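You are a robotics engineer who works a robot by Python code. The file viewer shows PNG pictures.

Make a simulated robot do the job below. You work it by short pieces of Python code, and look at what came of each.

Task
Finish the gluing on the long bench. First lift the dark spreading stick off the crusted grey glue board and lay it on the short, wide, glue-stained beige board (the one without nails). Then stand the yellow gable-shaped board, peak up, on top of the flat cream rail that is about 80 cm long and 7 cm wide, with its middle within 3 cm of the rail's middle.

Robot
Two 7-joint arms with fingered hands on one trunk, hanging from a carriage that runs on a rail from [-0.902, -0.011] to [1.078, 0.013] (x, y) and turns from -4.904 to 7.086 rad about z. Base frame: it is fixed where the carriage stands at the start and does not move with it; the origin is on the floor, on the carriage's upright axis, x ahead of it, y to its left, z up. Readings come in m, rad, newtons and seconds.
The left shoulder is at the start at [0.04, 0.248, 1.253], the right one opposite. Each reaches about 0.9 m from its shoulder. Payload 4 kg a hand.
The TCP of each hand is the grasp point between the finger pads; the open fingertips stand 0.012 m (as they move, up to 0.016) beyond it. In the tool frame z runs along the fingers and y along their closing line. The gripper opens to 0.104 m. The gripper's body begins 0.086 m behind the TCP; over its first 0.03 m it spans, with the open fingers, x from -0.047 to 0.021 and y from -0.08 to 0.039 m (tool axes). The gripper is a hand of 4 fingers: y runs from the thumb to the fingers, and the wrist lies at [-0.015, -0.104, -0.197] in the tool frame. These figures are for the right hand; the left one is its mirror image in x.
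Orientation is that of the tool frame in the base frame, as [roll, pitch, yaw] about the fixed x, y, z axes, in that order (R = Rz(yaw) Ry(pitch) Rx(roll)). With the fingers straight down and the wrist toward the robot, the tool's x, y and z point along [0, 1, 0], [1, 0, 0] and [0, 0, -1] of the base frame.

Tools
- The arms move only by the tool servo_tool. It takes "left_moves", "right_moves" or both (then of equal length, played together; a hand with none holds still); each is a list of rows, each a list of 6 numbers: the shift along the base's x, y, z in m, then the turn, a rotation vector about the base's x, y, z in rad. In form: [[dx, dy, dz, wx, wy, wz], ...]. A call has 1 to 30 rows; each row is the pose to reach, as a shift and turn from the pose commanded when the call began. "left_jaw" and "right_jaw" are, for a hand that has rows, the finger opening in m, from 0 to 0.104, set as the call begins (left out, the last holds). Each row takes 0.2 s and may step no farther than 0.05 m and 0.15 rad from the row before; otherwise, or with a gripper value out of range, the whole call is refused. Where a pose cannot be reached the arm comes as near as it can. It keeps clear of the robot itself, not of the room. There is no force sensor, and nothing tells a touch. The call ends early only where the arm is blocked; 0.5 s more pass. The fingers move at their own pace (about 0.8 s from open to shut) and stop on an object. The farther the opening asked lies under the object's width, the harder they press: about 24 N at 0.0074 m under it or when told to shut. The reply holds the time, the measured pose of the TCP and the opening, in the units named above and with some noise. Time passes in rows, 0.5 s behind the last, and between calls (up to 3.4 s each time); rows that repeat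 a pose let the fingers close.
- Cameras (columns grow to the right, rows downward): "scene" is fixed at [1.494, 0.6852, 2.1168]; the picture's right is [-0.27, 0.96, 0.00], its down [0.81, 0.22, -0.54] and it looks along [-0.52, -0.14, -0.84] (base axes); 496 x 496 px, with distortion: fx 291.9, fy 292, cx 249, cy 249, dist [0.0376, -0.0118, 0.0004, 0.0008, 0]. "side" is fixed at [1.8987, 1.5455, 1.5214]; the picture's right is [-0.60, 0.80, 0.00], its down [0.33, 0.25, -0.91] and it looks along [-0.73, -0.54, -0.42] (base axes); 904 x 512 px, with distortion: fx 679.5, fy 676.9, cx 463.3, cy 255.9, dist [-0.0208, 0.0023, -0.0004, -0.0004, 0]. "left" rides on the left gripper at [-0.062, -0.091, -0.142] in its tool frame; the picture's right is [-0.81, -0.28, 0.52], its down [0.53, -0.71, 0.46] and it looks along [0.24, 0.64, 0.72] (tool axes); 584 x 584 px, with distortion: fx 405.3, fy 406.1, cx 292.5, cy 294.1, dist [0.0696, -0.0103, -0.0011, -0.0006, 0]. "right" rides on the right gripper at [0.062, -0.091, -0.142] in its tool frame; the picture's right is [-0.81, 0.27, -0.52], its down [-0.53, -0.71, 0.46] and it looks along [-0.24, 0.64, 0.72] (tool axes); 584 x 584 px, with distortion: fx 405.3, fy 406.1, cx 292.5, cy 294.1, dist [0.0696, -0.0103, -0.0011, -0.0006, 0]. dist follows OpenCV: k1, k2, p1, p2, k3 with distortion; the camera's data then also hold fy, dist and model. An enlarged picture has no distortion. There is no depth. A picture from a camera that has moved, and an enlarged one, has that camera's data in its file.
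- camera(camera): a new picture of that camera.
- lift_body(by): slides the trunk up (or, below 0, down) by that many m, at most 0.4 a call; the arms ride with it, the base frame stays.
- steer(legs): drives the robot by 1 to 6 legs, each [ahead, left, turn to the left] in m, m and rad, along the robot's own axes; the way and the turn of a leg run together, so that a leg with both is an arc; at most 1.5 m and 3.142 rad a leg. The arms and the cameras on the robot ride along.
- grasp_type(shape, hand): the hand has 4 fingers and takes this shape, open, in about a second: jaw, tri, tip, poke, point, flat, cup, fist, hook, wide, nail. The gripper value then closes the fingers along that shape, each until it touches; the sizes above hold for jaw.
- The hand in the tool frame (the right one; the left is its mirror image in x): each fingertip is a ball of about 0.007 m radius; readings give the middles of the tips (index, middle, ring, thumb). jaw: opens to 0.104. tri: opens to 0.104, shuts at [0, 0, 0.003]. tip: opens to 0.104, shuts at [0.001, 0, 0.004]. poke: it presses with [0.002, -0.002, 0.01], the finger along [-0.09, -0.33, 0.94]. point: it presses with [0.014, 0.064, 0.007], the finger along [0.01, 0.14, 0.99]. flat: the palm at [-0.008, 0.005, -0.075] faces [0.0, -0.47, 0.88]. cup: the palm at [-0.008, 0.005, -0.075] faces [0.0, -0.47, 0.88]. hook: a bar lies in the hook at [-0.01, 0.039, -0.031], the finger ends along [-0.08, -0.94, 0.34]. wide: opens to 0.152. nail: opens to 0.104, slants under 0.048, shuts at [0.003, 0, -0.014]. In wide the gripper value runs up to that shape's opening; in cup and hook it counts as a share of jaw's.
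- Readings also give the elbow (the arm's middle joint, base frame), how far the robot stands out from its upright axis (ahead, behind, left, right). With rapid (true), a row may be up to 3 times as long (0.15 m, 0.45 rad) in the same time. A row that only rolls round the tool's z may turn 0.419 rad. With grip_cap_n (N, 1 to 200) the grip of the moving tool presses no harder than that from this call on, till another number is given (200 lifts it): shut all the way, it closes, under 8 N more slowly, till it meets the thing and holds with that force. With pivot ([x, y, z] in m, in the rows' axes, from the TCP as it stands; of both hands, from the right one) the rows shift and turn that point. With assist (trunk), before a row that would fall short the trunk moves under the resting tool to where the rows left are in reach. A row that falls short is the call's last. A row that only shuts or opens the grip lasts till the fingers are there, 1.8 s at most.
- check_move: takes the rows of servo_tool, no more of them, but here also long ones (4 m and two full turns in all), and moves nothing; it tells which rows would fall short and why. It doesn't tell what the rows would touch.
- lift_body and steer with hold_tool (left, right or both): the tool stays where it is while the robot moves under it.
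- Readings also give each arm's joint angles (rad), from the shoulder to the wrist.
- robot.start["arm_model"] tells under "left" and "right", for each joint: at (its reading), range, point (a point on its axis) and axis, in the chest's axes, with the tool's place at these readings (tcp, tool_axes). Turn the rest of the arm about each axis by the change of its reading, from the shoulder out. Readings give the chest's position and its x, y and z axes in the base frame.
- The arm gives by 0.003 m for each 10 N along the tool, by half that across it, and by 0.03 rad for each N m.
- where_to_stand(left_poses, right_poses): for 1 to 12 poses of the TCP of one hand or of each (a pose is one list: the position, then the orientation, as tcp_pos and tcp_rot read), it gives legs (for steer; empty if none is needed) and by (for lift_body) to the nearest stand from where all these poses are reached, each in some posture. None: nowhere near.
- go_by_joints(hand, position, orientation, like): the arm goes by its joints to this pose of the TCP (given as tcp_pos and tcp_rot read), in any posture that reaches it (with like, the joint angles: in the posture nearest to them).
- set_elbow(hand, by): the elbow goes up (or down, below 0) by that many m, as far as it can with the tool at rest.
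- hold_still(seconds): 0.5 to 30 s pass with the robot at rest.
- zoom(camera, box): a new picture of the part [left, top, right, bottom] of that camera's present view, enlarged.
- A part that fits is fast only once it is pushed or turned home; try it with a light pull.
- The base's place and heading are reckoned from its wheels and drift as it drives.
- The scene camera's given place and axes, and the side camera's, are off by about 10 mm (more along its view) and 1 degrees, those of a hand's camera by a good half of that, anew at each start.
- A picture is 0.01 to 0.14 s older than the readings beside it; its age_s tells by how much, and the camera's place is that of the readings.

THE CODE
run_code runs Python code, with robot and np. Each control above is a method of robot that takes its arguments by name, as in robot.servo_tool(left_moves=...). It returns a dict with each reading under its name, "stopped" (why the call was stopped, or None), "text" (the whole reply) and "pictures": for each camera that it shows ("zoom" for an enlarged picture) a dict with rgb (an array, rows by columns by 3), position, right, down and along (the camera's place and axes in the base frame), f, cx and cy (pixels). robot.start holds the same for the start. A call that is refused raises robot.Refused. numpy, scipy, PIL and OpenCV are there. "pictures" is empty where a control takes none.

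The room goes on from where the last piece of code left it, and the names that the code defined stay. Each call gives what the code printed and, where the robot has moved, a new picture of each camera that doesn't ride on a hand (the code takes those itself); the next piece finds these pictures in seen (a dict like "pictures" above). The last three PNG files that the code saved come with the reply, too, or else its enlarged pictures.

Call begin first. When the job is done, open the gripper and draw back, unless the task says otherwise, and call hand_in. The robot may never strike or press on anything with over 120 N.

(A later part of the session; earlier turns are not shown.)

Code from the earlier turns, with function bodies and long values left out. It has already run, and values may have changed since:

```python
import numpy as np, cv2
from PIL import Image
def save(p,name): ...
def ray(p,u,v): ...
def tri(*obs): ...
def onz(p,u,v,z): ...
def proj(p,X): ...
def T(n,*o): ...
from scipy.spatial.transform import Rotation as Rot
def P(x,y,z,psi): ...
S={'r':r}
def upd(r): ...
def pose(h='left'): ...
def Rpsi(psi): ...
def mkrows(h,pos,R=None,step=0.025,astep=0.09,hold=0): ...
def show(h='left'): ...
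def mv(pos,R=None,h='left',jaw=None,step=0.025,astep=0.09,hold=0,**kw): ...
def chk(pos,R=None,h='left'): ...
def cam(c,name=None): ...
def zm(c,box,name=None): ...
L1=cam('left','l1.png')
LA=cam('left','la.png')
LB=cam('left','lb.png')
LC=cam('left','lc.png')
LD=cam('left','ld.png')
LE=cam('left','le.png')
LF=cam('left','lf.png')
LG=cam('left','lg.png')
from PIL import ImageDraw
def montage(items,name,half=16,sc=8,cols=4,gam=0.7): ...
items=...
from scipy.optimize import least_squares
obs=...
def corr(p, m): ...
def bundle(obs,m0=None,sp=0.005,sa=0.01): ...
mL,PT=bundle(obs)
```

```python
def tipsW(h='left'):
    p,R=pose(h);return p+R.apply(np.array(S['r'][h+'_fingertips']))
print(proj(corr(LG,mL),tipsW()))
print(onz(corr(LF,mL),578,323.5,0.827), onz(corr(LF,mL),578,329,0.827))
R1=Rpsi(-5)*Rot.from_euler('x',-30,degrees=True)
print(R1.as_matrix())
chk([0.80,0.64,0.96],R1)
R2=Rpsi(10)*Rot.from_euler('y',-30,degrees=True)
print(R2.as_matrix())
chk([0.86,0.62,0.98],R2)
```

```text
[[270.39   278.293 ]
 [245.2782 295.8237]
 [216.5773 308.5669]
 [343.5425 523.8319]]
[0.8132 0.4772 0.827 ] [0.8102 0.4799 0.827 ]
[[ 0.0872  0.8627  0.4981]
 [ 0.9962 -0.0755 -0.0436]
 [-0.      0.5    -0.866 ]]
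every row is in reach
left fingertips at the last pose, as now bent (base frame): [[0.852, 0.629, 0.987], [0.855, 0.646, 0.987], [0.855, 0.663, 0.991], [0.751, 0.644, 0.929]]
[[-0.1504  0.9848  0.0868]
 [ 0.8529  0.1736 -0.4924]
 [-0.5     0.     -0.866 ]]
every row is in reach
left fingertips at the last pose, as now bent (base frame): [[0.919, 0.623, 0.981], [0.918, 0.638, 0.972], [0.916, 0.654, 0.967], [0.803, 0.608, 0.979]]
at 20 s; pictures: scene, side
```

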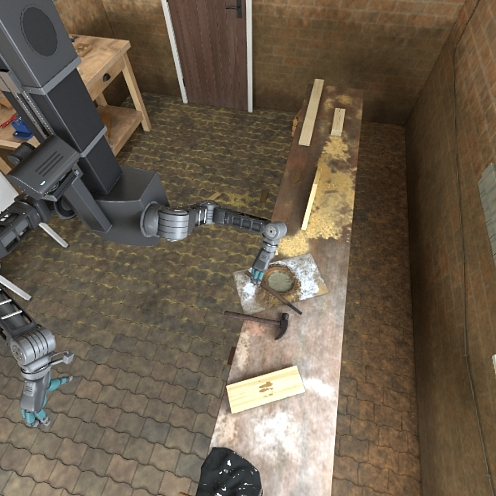

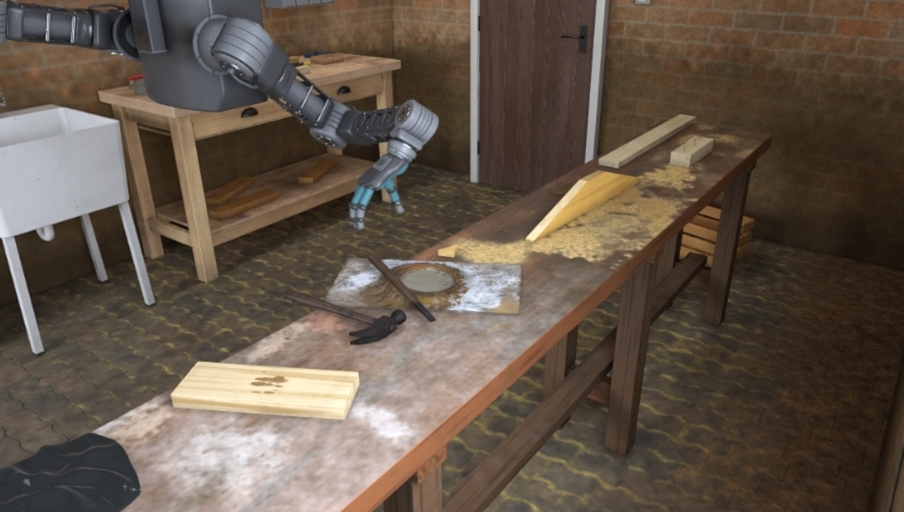

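```python
R1=Rpsi(-5)*Rot.from_euler('x',-35,degrees=True)
mv([0.80,0.64,1.0],Rpsi(-5)*Rot.from_euler('x',-15,degrees=True))
mv([0.77,0.69,0.96],R1); LH=cam('left','lh.png'); LHz=zm('left',[330,230,584,484],'lhz.png')
R2=Rpsi(10)*Rot.from_euler('y',25,degrees=True)
chk([0.90,0.66,1.0],R2)
```

```text
t 21.3 stopped None tcp [0.7996, 0.64, 0.9999] [2.873, 0.005, 1.486] w 0.1036 elbow [0.7095, 0.3251, 1.1108] q [-0.85, 0.115, 1.805, 1.52, 1.761, -1.861, -1.511] chest z 1.3129
t 22.5 stopped None tcp [0.7703, 0.6895, 0.9614] [2.526, -0.002, 1.478] w 0.1036 elbow [0.7339, 0.4141, 1.1327] q [-0.864, 0.41, 1.792, 0.77, 1.923, -1.998, -1.881] chest z 1.3125
every row is in reach
left fingertips at the last pose, as now bent (base frame): [[0.959, 0.667, 0.994], [0.957, 0.682, 1.0], [0.956, 0.696, 1.011], [0.843, 0.651, 0.998]]
at 22 s; pictures: scene, side, lh.png, lhz.png
```

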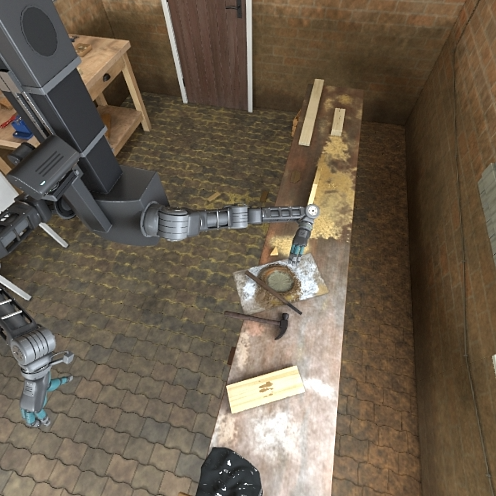

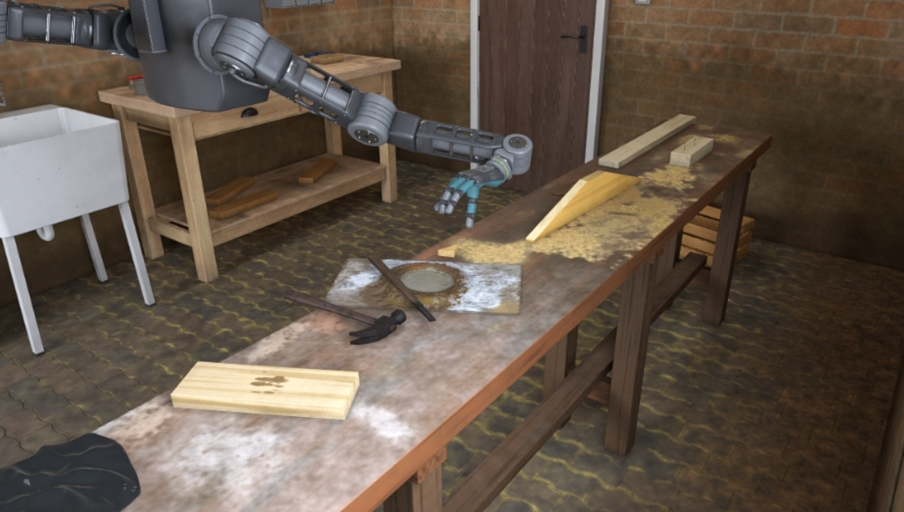

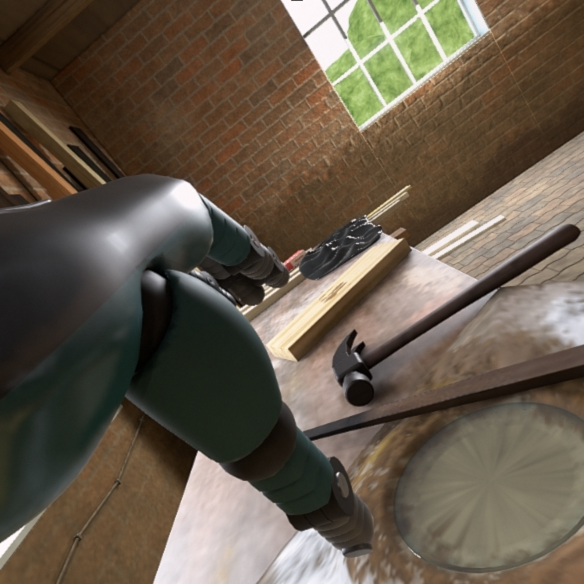

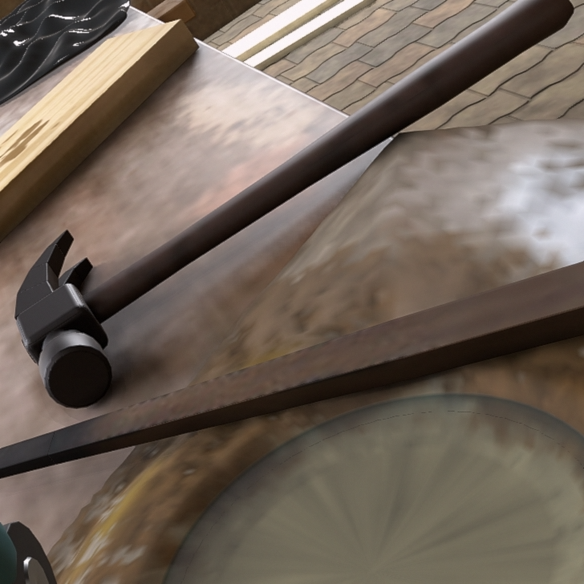

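```python
R1=Rpsi(8)*Rot.from_euler('x',-35,degrees=True)
chk([0.80,0.74,0.96],R1)
mv([0.80,0.74,0.96],R1); LI=cam('left','li.png')
R1=Rpsi(0)*Rot.from_euler('x',-35,degrees=True)
chk([0.77,0.56,0.95],R1)
mv([0.77,0.56,0.95],R1); LJ=cam('left','lj.png'); LJz=zm('left',[330,300,584,554],'ljz.png')
```

```text
every row is in reach
left fingertips at the last pose, as now bent (base frame): [[0.851, 0.741, 0.99], [0.85, 0.758, 0.99], [0.846, 0.775, 0.993], [0.754, 0.734, 0.924]]
t 23.5 stopped None tcp [0.8004, 0.7397, 0.9592] [2.534, -0.002, 1.718] w 0.1036 elbow [0.7436, 0.4032, 1.1136] q [-0.782, 0.377, 1.82, 0.899, 1.902, -1.749, -1.712] chest z 1.3125
every row is in reach
left fingertips at the last pose, as now bent (base frame): [[0.82, 0.554, 0.981], [0.821, 0.571, 0.98], [0.82, 0.588, 0.984], [0.723, 0.561, 0.915]]
t 25.5 stopped None tcp [0.772, 0.5603, 0.9493] [2.538, -0.003, 1.571] w 0.1036 elbow [0.7363, 0.2626, 1.0662] q [-0.7, -0.073, 1.908, 1.388, 1.906, -1.979, -1.696] chest z 1.3124
at 25 s; pictures: scene, side, li.png, lj.png, ljz.png
```

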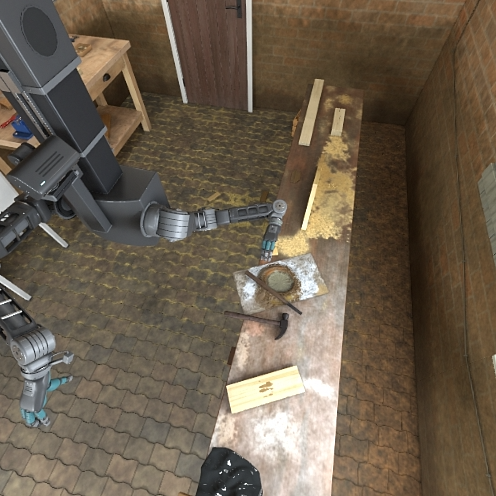

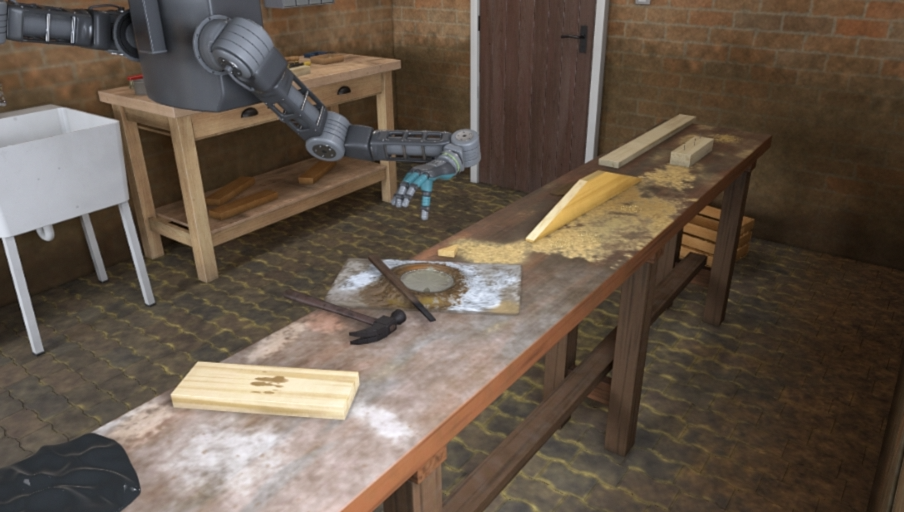

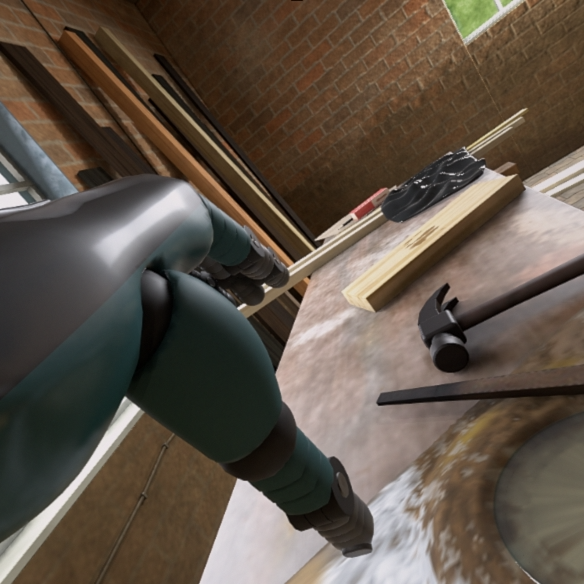

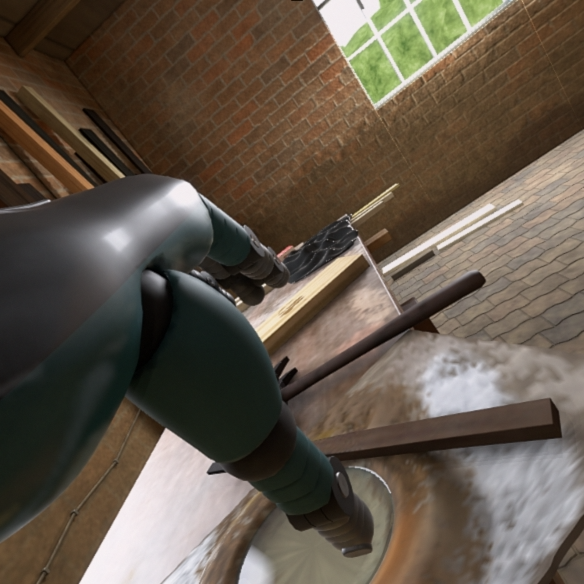

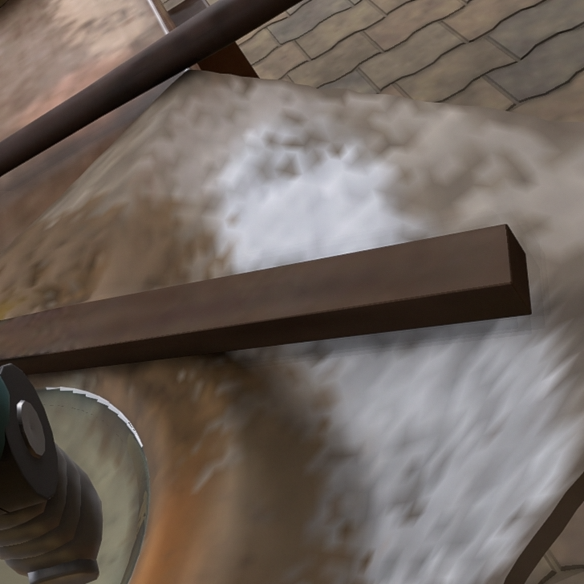

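```python
items=[('LI tipA',LI,380,393),('LI tipB',LI,377,402),('LI b3',LI,342,292),('LI b2',LI,366,299),('LI b2bot',LI,375,312),('LI b1',LI,517,174),('LI b4',LI,486,175),
('LH b2',LH,287,348),('LH b2bot',LH,297,361),('LH b3',LH,266,345),('LH b1',LH,404,238),('LJz hA',LJz,506,224),('LJz hB',LJz,511,283),('LJz hBb',LJz,531,314),('LJ b1',LJ,362,253)]
montage(items,'m.png',cols=5,half=14,sc=8)
```

```text
at 25 s; pictures: m.png
```

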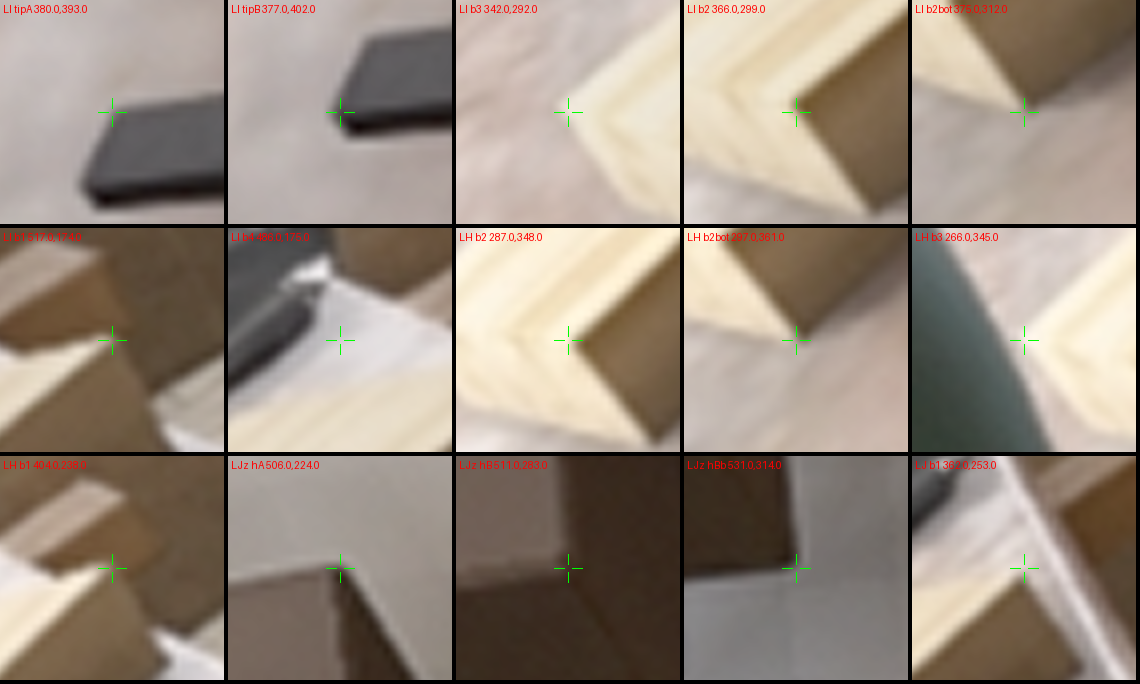

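```python
obs['tipA']+=[(LI,380,392.5)];obs['tipB']+=[(LI,376.2,402.2)]
obs['b3']+=[(LI,341.7,292),(LH,266.3,345)];obs['b2']+=[(LI,365.6,298),(LH,288,348.3)]
obs['b2bot']+=[(LI,375.3,311.8),(LH,297.5,361.2)];obs['b1']+=[(LI,517,173.5),(LH,404.3,237.5),(LJ,361.6,253.5)]
obs['hA']+=[(LJz,505.5,223.7)]
obs['hB']=[(LF,577.7,323.3),(LJz,511,283)]
obs['hBb']=[(LF,578,329),(LJz,531,314)]
mL,PT=bundle(obs)
print(proj(corr(LJ,mL),tipsW()))
```

```text
mount [-0.001  -0.0006 -0.0006  0.0044  0.0043  0.0129] sd [0.0015 0.002  0.0011 0.0027 0.0023 0.0016] rms 0.635709031459783
tipA [0.9751 0.7779 0.8234] raw [0.9724 0.778  0.8233] sd [0.0013 0.0018 0.0017]
tipB [0.9645 0.7827 0.8228] raw [0.9619 0.7826 0.8227] sd [0.0012 0.0018 0.0017]
hA [0.8313 0.4697 0.826 ] raw [0.8321 0.4693 0.826 ] sd [0.001  0.0016 0.001 ]
b3 [1.2872 0.8436 0.8259] raw [1.2859 0.8464 0.824 ] sd [0.0014 0.0015 0.002 ]
b2 [1.2004 0.7938 0.8266] raw [1.1993 0.7955 0.8254] sd [0.0011 0.0014 0.0017]
b2bot [1.1996 0.7942 0.8013] raw [1.1987 0.7965 0.8   ] sd [0.0015 0.0016 0.0019]
b4 [1.4346 0.5827 0.8265] raw [1.435  0.5873 0.8265] sd [0.0019 0.0016 0.0023]
b1 [1.3481 0.5333 0.8264] raw [1.3488 0.5375 0.8272] sd [0.0013 0.0016 0.0018]
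hB [0.8133 0.4781 0.8263] raw [0.8152 0.4773 0.8249] sd [0.0013 0.0016 0.0011]
hBb [0.8136 0.478  0.8155] raw [0.8155 0.477  0.814 ] sd [0.0013 0.0016 0.0011]
[[271.7642 275.8706]
 [246.9415 293.2976]
 [218.6028 305.9321]
 [344.6898 514.672 ]]
at 25 s; pictures: none, as the robot has not moved
```

```python
import scipy.ndimage as ndi
H0=(PT['hA']+PT['hB'])/2;T0=(PT['tipA']+PT['tipB'])/2
es=(T0-H0);es[2]=0;Ls=np.linalg.norm(es);es/=Ls;en=np.array([es[1],-es[0],0])
print(H0,T0,Ls,np.degrees(np.arctan2(es[1],es[0])))
mask=np.ones((584,584),np.uint8)
cv2.fillPoly(mask,[np.array([[0,200],[130,168],[195,175],[260,225],[297,270],[270,305],[255,312],[285,380],[302,425],[345,455],[380,515],[378,560],[340,565],[285,525],[245,490],[125,410],[60,500],[0,545]])],0)
ss=np.arange(-0.03,0.36,0.001);nn=np.arange(-0.13,0.09,0.001)
SS,NN=np.meshgrid(ss,nn)
def ortho(p,z,G):
    X=G.copy();X[...,2]=z
    uv=proj(corr(p,mL),X.reshape(-1,3)).reshape(X.shape[:2]+(2,)).astype(np.float32)
    im=cv2.remap(p['rgb'],uv[...,0],uv[...,1],cv2.INTER_LINEAR)
    m=cv2.remap(mask,uv[...,0],uv[...,1],cv2.INTER_NEAREST)
    return im,m
G=H0+SS[...,None]*es+NN[...,None]*en
views=[LC,LD,LE,LF,LG,LH,LI,LJ]
zs=np.arange(0.795,0.836,0.001);cost=[]
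for z in zs:
    F=[];M=[]
    for p in views:
        im,m=ortho(p,z,G);g=np.log(im.astype(np.float32)+15).mean(2)
        g=cv2.GaussianBlur(g,(0,0),0.8)-cv2.GaussianBlur(g,(0,0),3)
        g/=np.sqrt(cv2.GaussianBlur(g*g,(0,0),4)+1e-4)
        F.append(g);M.append(cv2.erode(m,np.ones((7,7))).astype(np.float32))
    F=np.array(F);M=np.array(M);n=M.sum(0)
    c=((F*M).sum(0)**2-(F*F*M).sum(0))/np.maximum(n*(n-1),1)
    cost.append(cv2.GaussianBlur(c,(0,0),3.5))
cost=np.array(cost);Z=zs[cost.argmax(0)];Q=cost.max(0)
col=cv2.applyColorMap(((Z-0.795)/0.04*255).astype(np.uint8),cv2.COLORMAP_JET)[...,::-1].copy();col[Q<0.15]=0
o=ortho(LF,0.817,G)[0]
Image.fromarray(cv2.resize(np.vstack([o,col]),None,fx=2.2,fy=2.2)).save('h.png')
print('   s:',np.round(ss[30:260:20],2))
for j in range(60,200,10):print(f'{nn[j]:+.2f}',' '.join(f'{Z[j,i]*1000:.0f}' if Q[j,i]>.15 else ' - ' for i in range(30,260,20)))
```

```text
[0.8223 0.4739 0.8261] [0.9698 0.7803 0.8231] 0.3400161703027367 64.29404654930335
   s: [0.   0.02 0.04 0.06 0.08 0.1  0.12 0.14 0.16 0.18 0.2  0.22]
-0.07  -  805 805 811 817 812 806 807 805 807  -   - 
-0.06  -  804 805 809 816 811 824 806 803 807 808 817
-0.05  -  805 804 807 815 811 808 805 802 816 807 814
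-0.04  -  804 804 809 815 816 808 805 800 800 807 813
-0.03  -  805 804 807 815 815 809 805 831 807 816 815
-0.02  -  804 804 806 815 816 813 835 798 805 814 816
-0.01 816 817 817 817 825 824 824 824 824 823 823 822
+0.00  -   -   -   -  826 824 824 800 801 798 803 801
+0.01 825 826 825 825 825 823 823 823 824 821 825 811
+0.02  -   -  822 822 810 808 813 809 816 817 802 808
+0.03 804 810 808 812 810 805 806 812 805 805 803 804
+0.04 830 804 812 806 801 805 805 808 804 804 805 804
+0.05 806 803 805 803 831 806 804 809 803 804 805 802
+0.06 811 803 804 807 815 804 804 804 803 804 805 803
at 25 s; pictures: h.png
```

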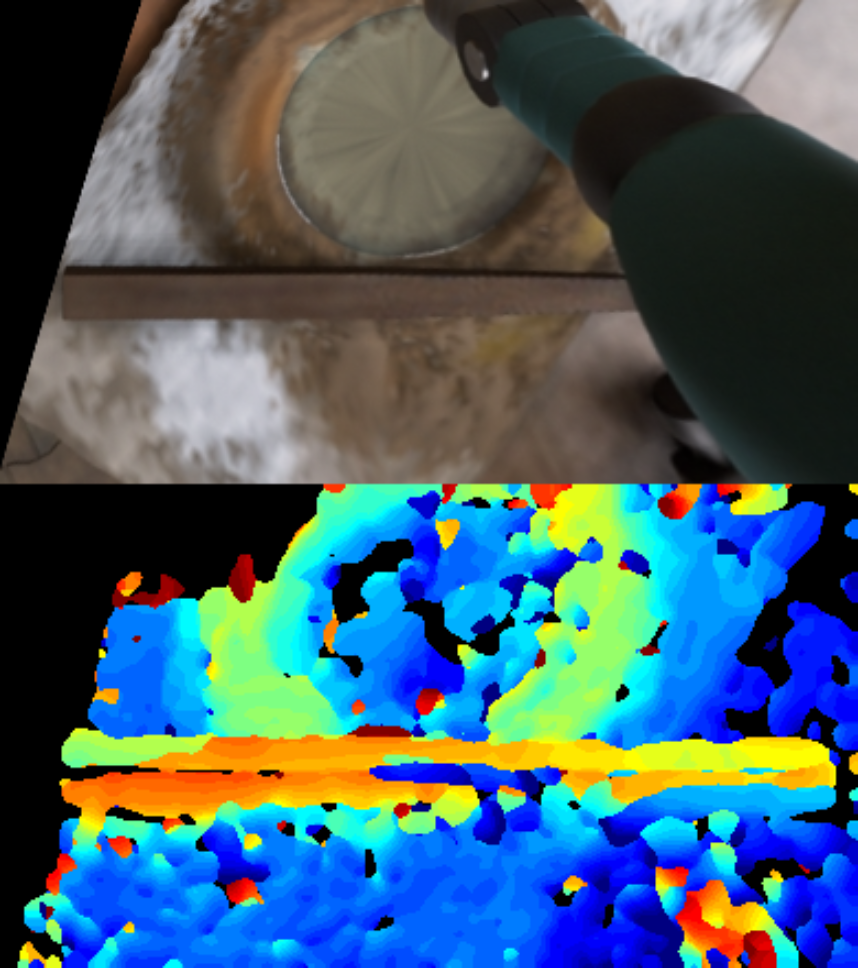

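```python
PSI=np.degrees(np.arctan2(en[1],en[0]));print(PSI)
GP=H0+0.14*es;print(GP)
mv([0.85,0.59,1.0],Rpsi(-12))
mv([GP[0],GP[1],0.93],Rpsi(PSI))
upd(robot.grasp_type(shape='tri',hand='left'))
for j in(0.05,0.035,0.02,0.01):
    p,R=pose();r=upd(robot.servo_tool(left_moves=[[0]*6]*3,left_jaw=j));print(j,r['left_width'],r['left_fingertips'])
r=upd(robot.servo_tool(left_moves=[[0]*6]*3,left_jaw=0.042));print(r['left_width'],r['left_fingertips'])
LK=cam('left','lk.png')
```

```text
-25.705953450696654
[0.8831 0.6    0.8261]
t 27.5 stopped None tcp [0.851, 0.5879, 1.0017] [3.136, 0.002, 1.361] w 0.1036 elbow [0.7074, 0.2843, 1.1024] q [-0.846, -0.003, 1.7, 1.937, 1.585, -1.843, -1.375] chest z 1.3125
t 28.7 stopped None tcp [0.8819, 0.6024, 0.9265] [3.139, 0.002, 1.118] w 0.1036 elbow [0.7243, 0.3171, 1.0912] q [-0.803, 0.089, 1.503, 1.785, 1.477, -1.813, -1.621] chest z 1.3125
0.05 0.0489 [[-0.0097, 0.0317, 0.004], [0.0075, 0.0323, 0.0044], [0.0251, -0.0063, -0.0554], [0.0001, -0.0325, 0.0031]]
0.035 0.0325 [[-0.0087, 0.0241, 0.0042], [0.009, 0.0248, 0.0034], [0.0251, -0.0063, -0.0554], [-0.0002, -0.025, 0.0028]]
0.02 0.0191 [[-0.0088, 0.0166, 0.0046], [0.0091, 0.0174, 0.0042], [0.0251, -0.0063, -0.0554], [-0.0001, -0.0177, 0.0034]]
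0.01 0.007 [[-0.0089, 0.0107, 0.0037], [0.0087, 0.0095, 0.0041], [0.025, -0.007, -0.0557], [-0.0006, -0.009, 0.0018]]
0.0403 [[-0.0086, 0.028, 0.0042], [0.0085, 0.0282, 0.0031], [0.0249, -0.0069, -0.0554], [0.0002, -0.0285, 0.0025]]
at 36 s; pictures: scene, side, lk.png
```

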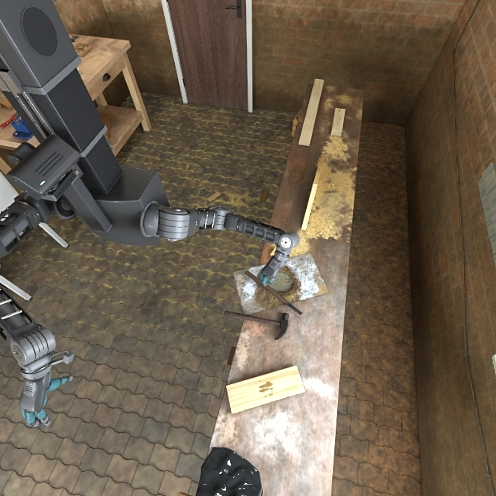

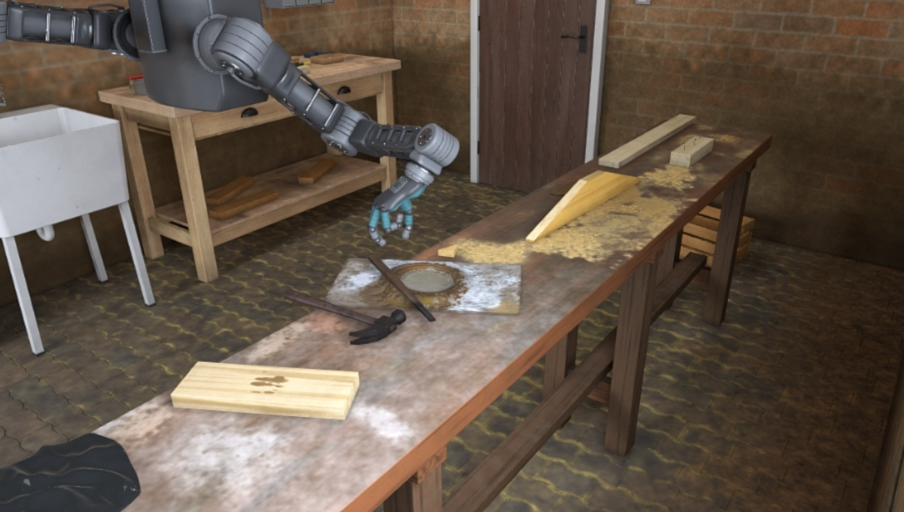

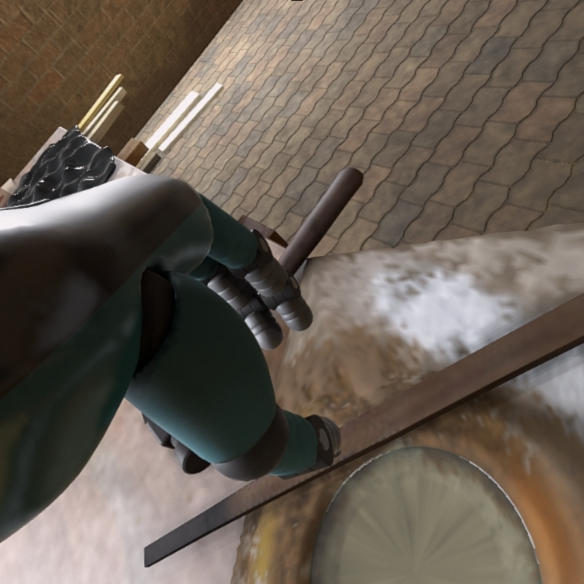

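```python
mv([GP[0],GP[1],0.85],Rpsi(PSI),step=0.015)
mv([GP[0],GP[1],0.845],Rpsi(PSI),step=0.015)
LM=cam('left')
def overlay(p,pts,name,lines=(),sc=1.5,m=None):
    q=corr(p,m) if m is not None else p
    im=Image.fromarray(p['rgb']).resize((int(p['rgb'].shape[1]*sc),int(p['rgb'].shape[0]*sc)),Image.BICUBIC);d=ImageDraw.Draw(im)
    f=lambda X:(proj(q,X)+0.5)*sc-0.5
    if len(pts):
        for u,v in f(pts):d.ellipse([u-2,v-2,u+2,v+2],outline=(255,0,0))
    for a,b in lines:
        X=np.linspace(a,b,30);X=X[(X-q['position'])@q['along']>0.03]
        if len(X)>1:d.line([tuple(x) for x in f(X)],fill=(0,255,0))
    im.save(name)
overlay(LM,np.vstack([tipsW(),[GP]]),'o.png',[(PT['hA'],PT['tipA']),(PT['hB'],PT['tipB'])],m=mL)
print(tipsW())
s1=zm('side',[340,220,470,330],'s1.png')
```

```text
t 38.0 stopped None tcp [0.8838, 0.5987, 0.8515] [3.139, 0.004, 1.119] w 0.0403 elbow [0.7409, 0.3101, 1.0725] q [-0.749, 0.07, 1.4, 1.646, 1.381, -1.703, -1.761] chest z 1.3125
t 38.7 stopped None tcp [0.8823, 0.6021, 0.8462] [-3.139, -0.005, 1.13] w 0.0403 elbow [0.7413, 0.3103, 1.0714] q [-0.744, 0.068, 1.396, 1.637, 1.372, -1.686, -1.768] chest z 1.3125
[[0.904  0.5824 0.8419]
 [0.9114 0.5978 0.8431]
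 [0.8867 0.6273 0.9017]
 [0.8566 0.6145 0.8438]]
at 39 s; pictures: scene, side, o.png, s1.png
```

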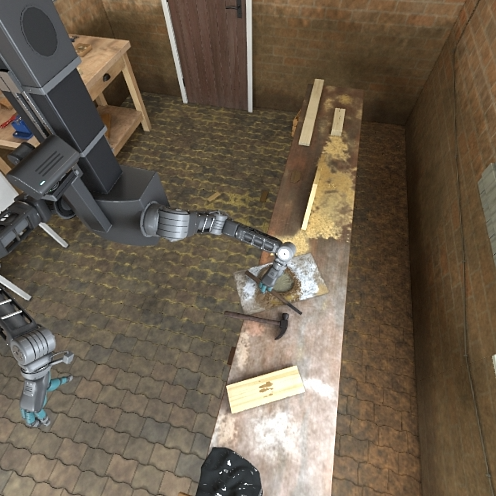

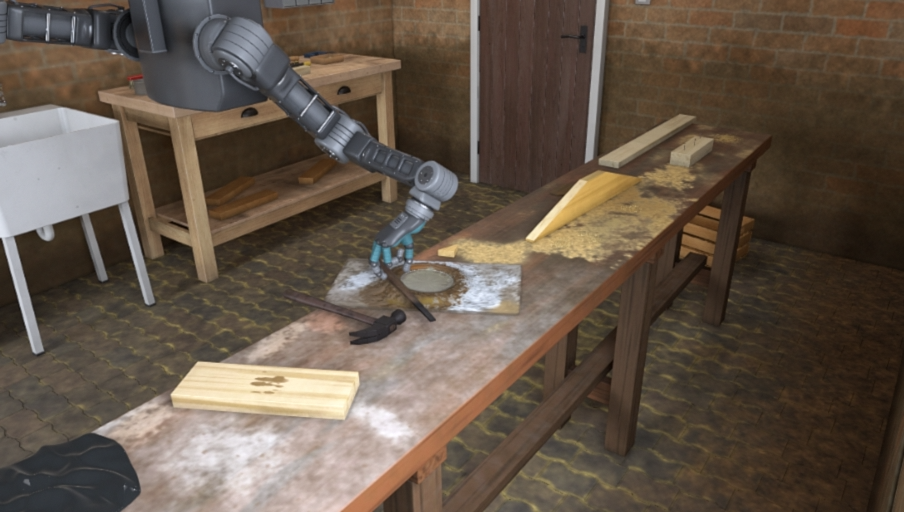

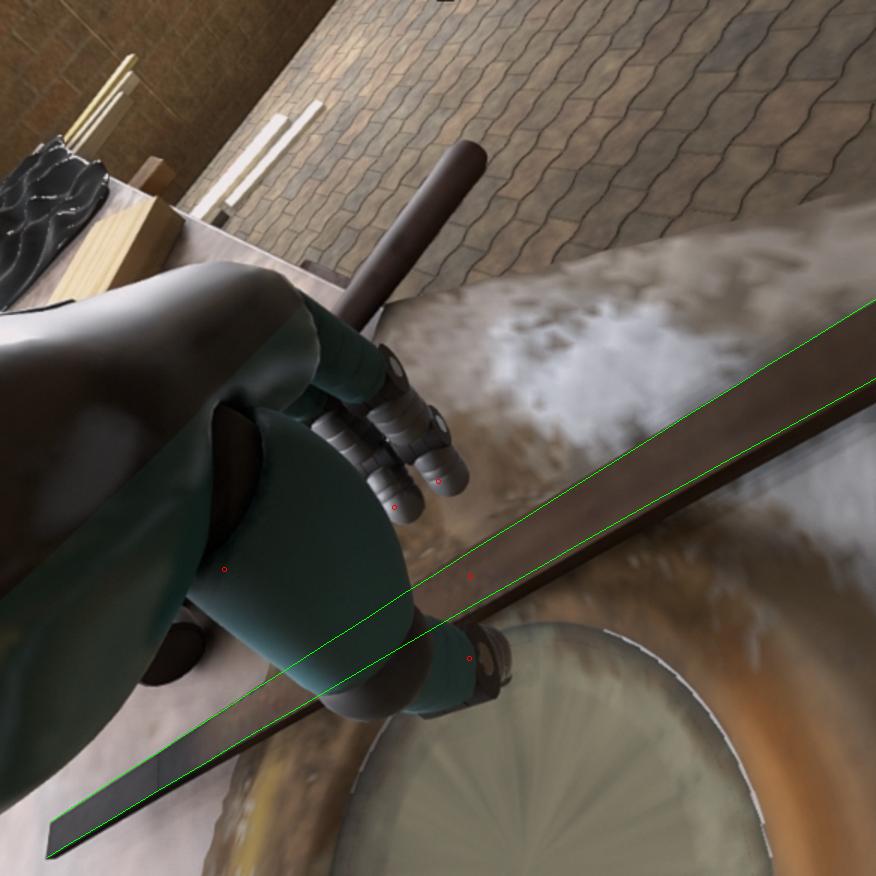

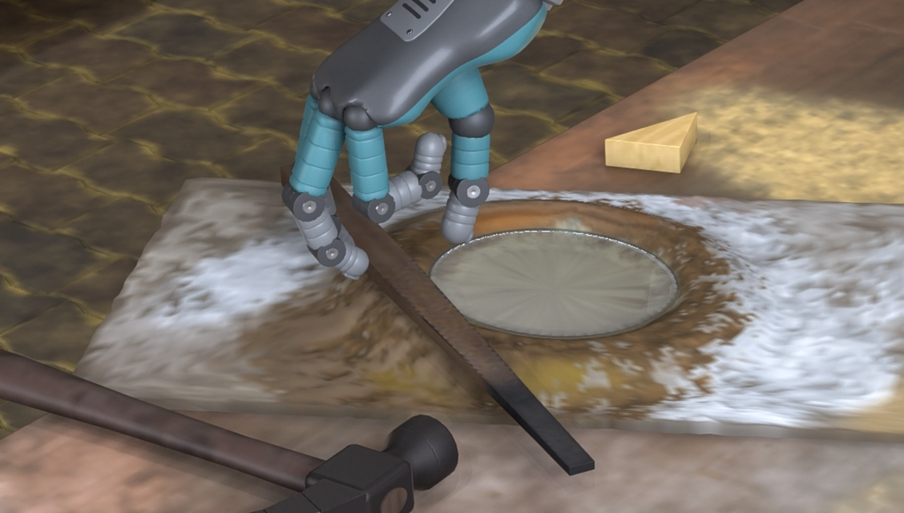

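```python
def rel(d,w=(0,0,0),n=1,h='left',jaw=None,hold=0,**kw):
    rows=[list(np.r_[d,w]*(i+1)/n) for i in range(n)];rows+=[rows[-1]]*hold
    a={h+'_moves':rows}
    if jaw is not None:a[h+'_jaw']=jaw
    r=upd(robot.servo_tool(**a,**kw));show(h);return r
rel([0.0004,-0.001,-0.014],n=3,jaw=0.036)
p,R=pose();print((p-H0)@es,(p-H0)@en)
rel([0,0,0.8245-p[2]],n=3)
p,R=pose();print((p-H0)@es,(p-H0)@en);print(tipsW())
LM=cam('left');overlay(LM,np.vstack([tipsW(),[GP]]),'o.png',[(PT['hA'],PT['tipA']),(PT['hB'],PT['tipB'])],m=mL)
s1=zm('side',[340,220,470,330],'s1.png')
```

```text
t 39.7 stopped None tcp [0.8821, 0.5998, 0.8301] [-3.139, -0.005, 1.13] w 0.0359 elbow [0.7415, 0.3112, 1.0716] q [-0.731, 0.068, 1.379, 1.6, 1.354, -1.663, -1.798] chest z 1.3125
0.13936740451763757 -0.0007629335380443866
t 40.6 stopped None tcp [0.8829, 0.6002, 0.8241] [-3.139, -0.004, 1.13] w 0.0362 elbow [0.7455, 0.3116, 1.0694] q [-0.728, 0.07, 1.374, 1.588, 1.351, -1.656, -1.806] chest z 1.3125
0.14007481946867323 -0.00021560905745612389
[[0.9014 0.5816 0.8194]
 [0.9101 0.5974 0.8203]
 [0.8877 0.6255 0.8804]
 [0.8596 0.6103 0.821 ]]
at 41 s; pictures: scene, side, o.png, s1.png
```

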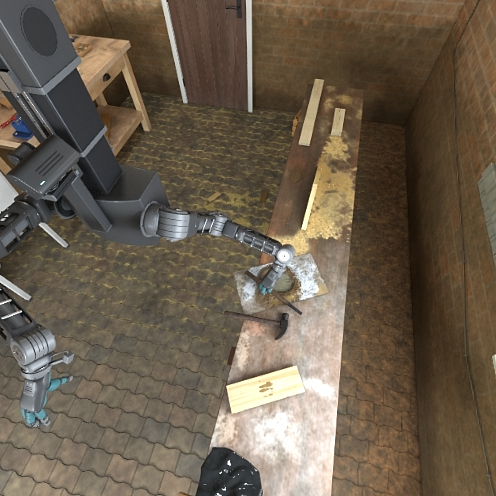

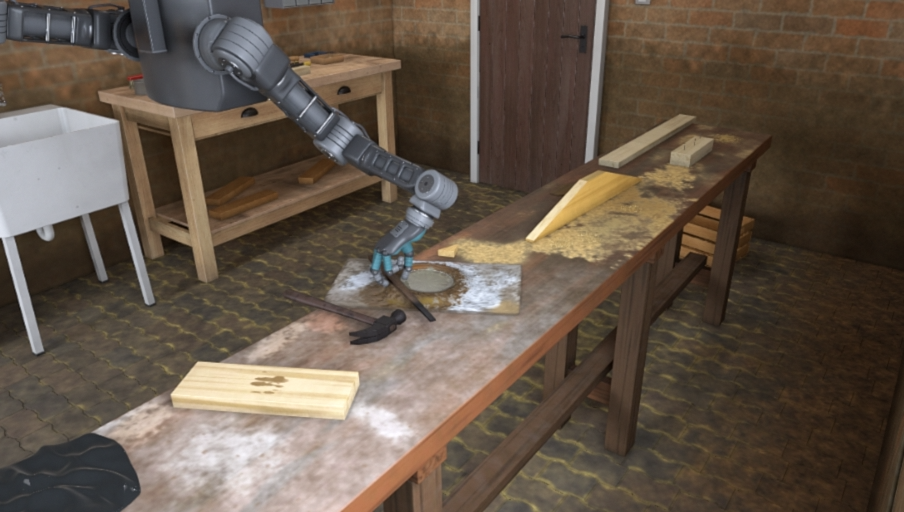

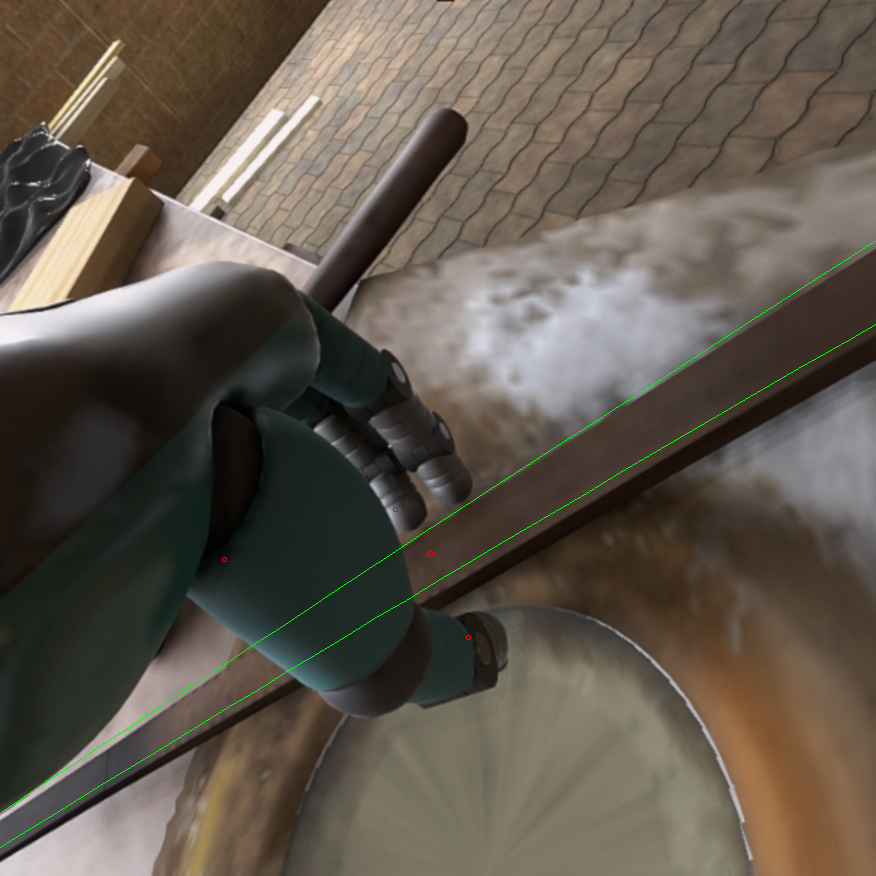

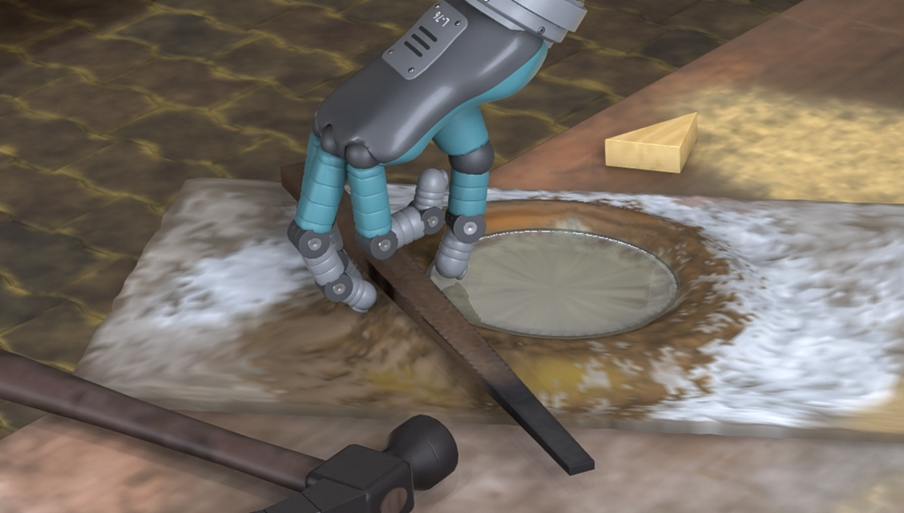

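```python
r=rel([0,0,0],hold=3,jaw=0.0,grip_cap_n=10);print(r['left_fingertips'])
s1=zm('side',[340,220,470,330],'s1.png')
r=rel([0,0,0.024],n=4);print(r['left_fingertips'])
LM=cam('left','o.png')
s2=zm('side',[340,220,470,330],'s2.png')
```

```text
t 42.7 stopped None tcp [0.8837, 0.6006, 0.8263] [-3.141, -0.007, 1.128] w 0.018 elbow [0.7455, 0.3116, 1.0694] q [-0.728, 0.068, 1.375, 1.592, 1.354, -1.658, -1.806] chest z 1.3124
[[-0.009, 0.0121, 0.003], [0.009, 0.0133, 0.0041], [0.0251, -0.0067, -0.0574], [0.0004, -0.0174, 0.002]]
t 44.3 stopped None tcp [0.882, 0.6004, 0.849] [-3.137, -0.005, 1.129] w 0.0157 elbow [0.735, 0.3097, 1.0762] q [-0.75, 0.066, 1.4, 1.649, 1.379, -1.689, -1.759] chest z 1.3125
[[-0.0099, 0.0116, 0.004], [0.0089, 0.0129, 0.0041], [0.0245, -0.0048, -0.0646], [0.0004, -0.0174, 0.002]]
at 44 s; pictures: scene, side, s1.png, o.png, s2.png
```

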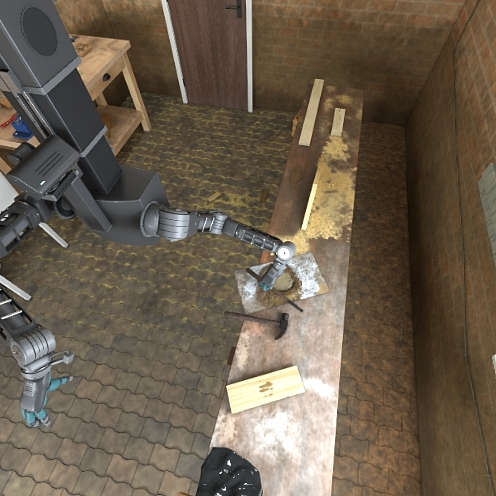

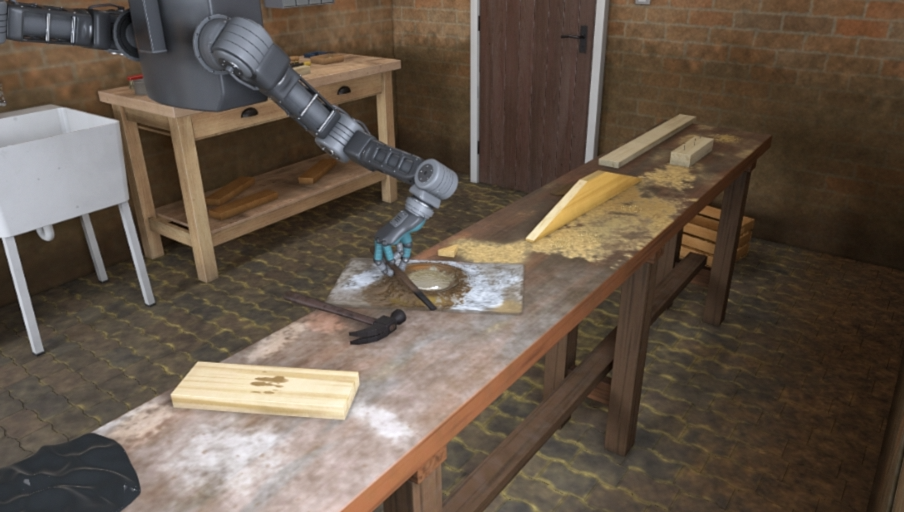

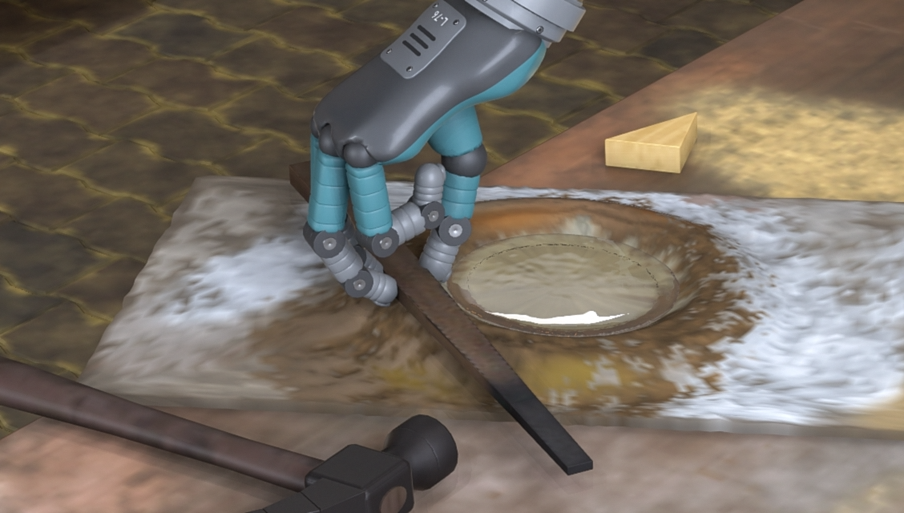

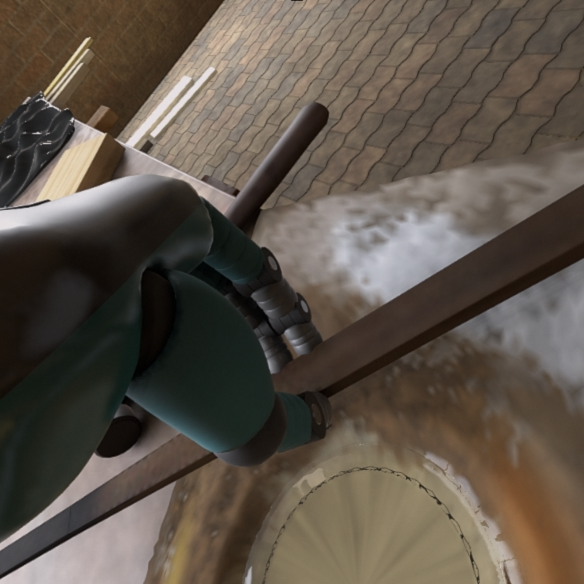

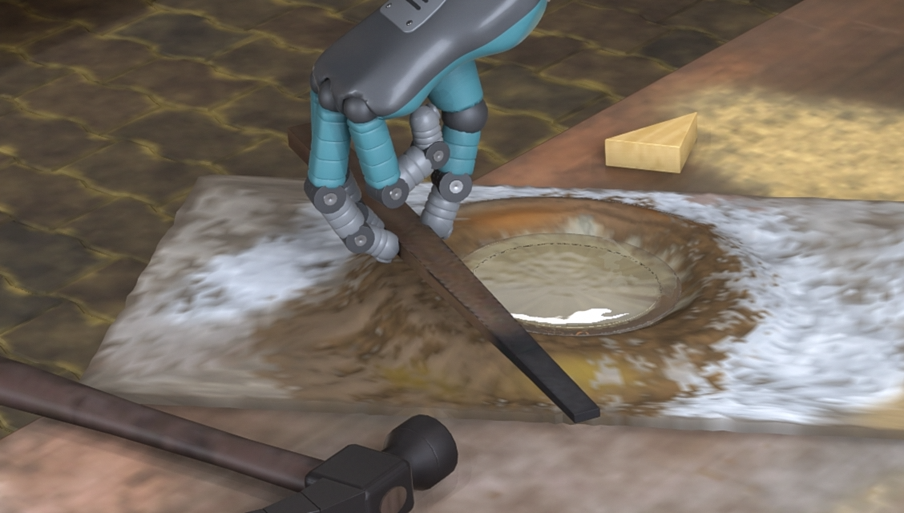

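```python
r=rel([0,0,0.07],n=7);print(r['left_fingertips'])
LN=cam('left','o.png')
s2=zm('side',[330,190,490,330],'s2.png')
s3=zm('scene',[215,235,335,355],'s3.png')
```

```text
t 46.1 stopped None tcp [0.883, 0.6009, 0.9205] [-3.137, -0.005, 1.129] w 0.0157 elbow [0.7207, 0.3121, 1.0909] q [-0.81, 0.077, 1.485, 1.787, 1.471, -1.78, -1.628] chest z 1.3125
[[-0.0099, 0.0116, 0.004], [0.0089, 0.0129, 0.0041], [0.0245, -0.0048, -0.0646], [0.0004, -0.0174, 0.002]]
at 46 s; pictures: scene, side, o.png, s2.png, s3.png
```

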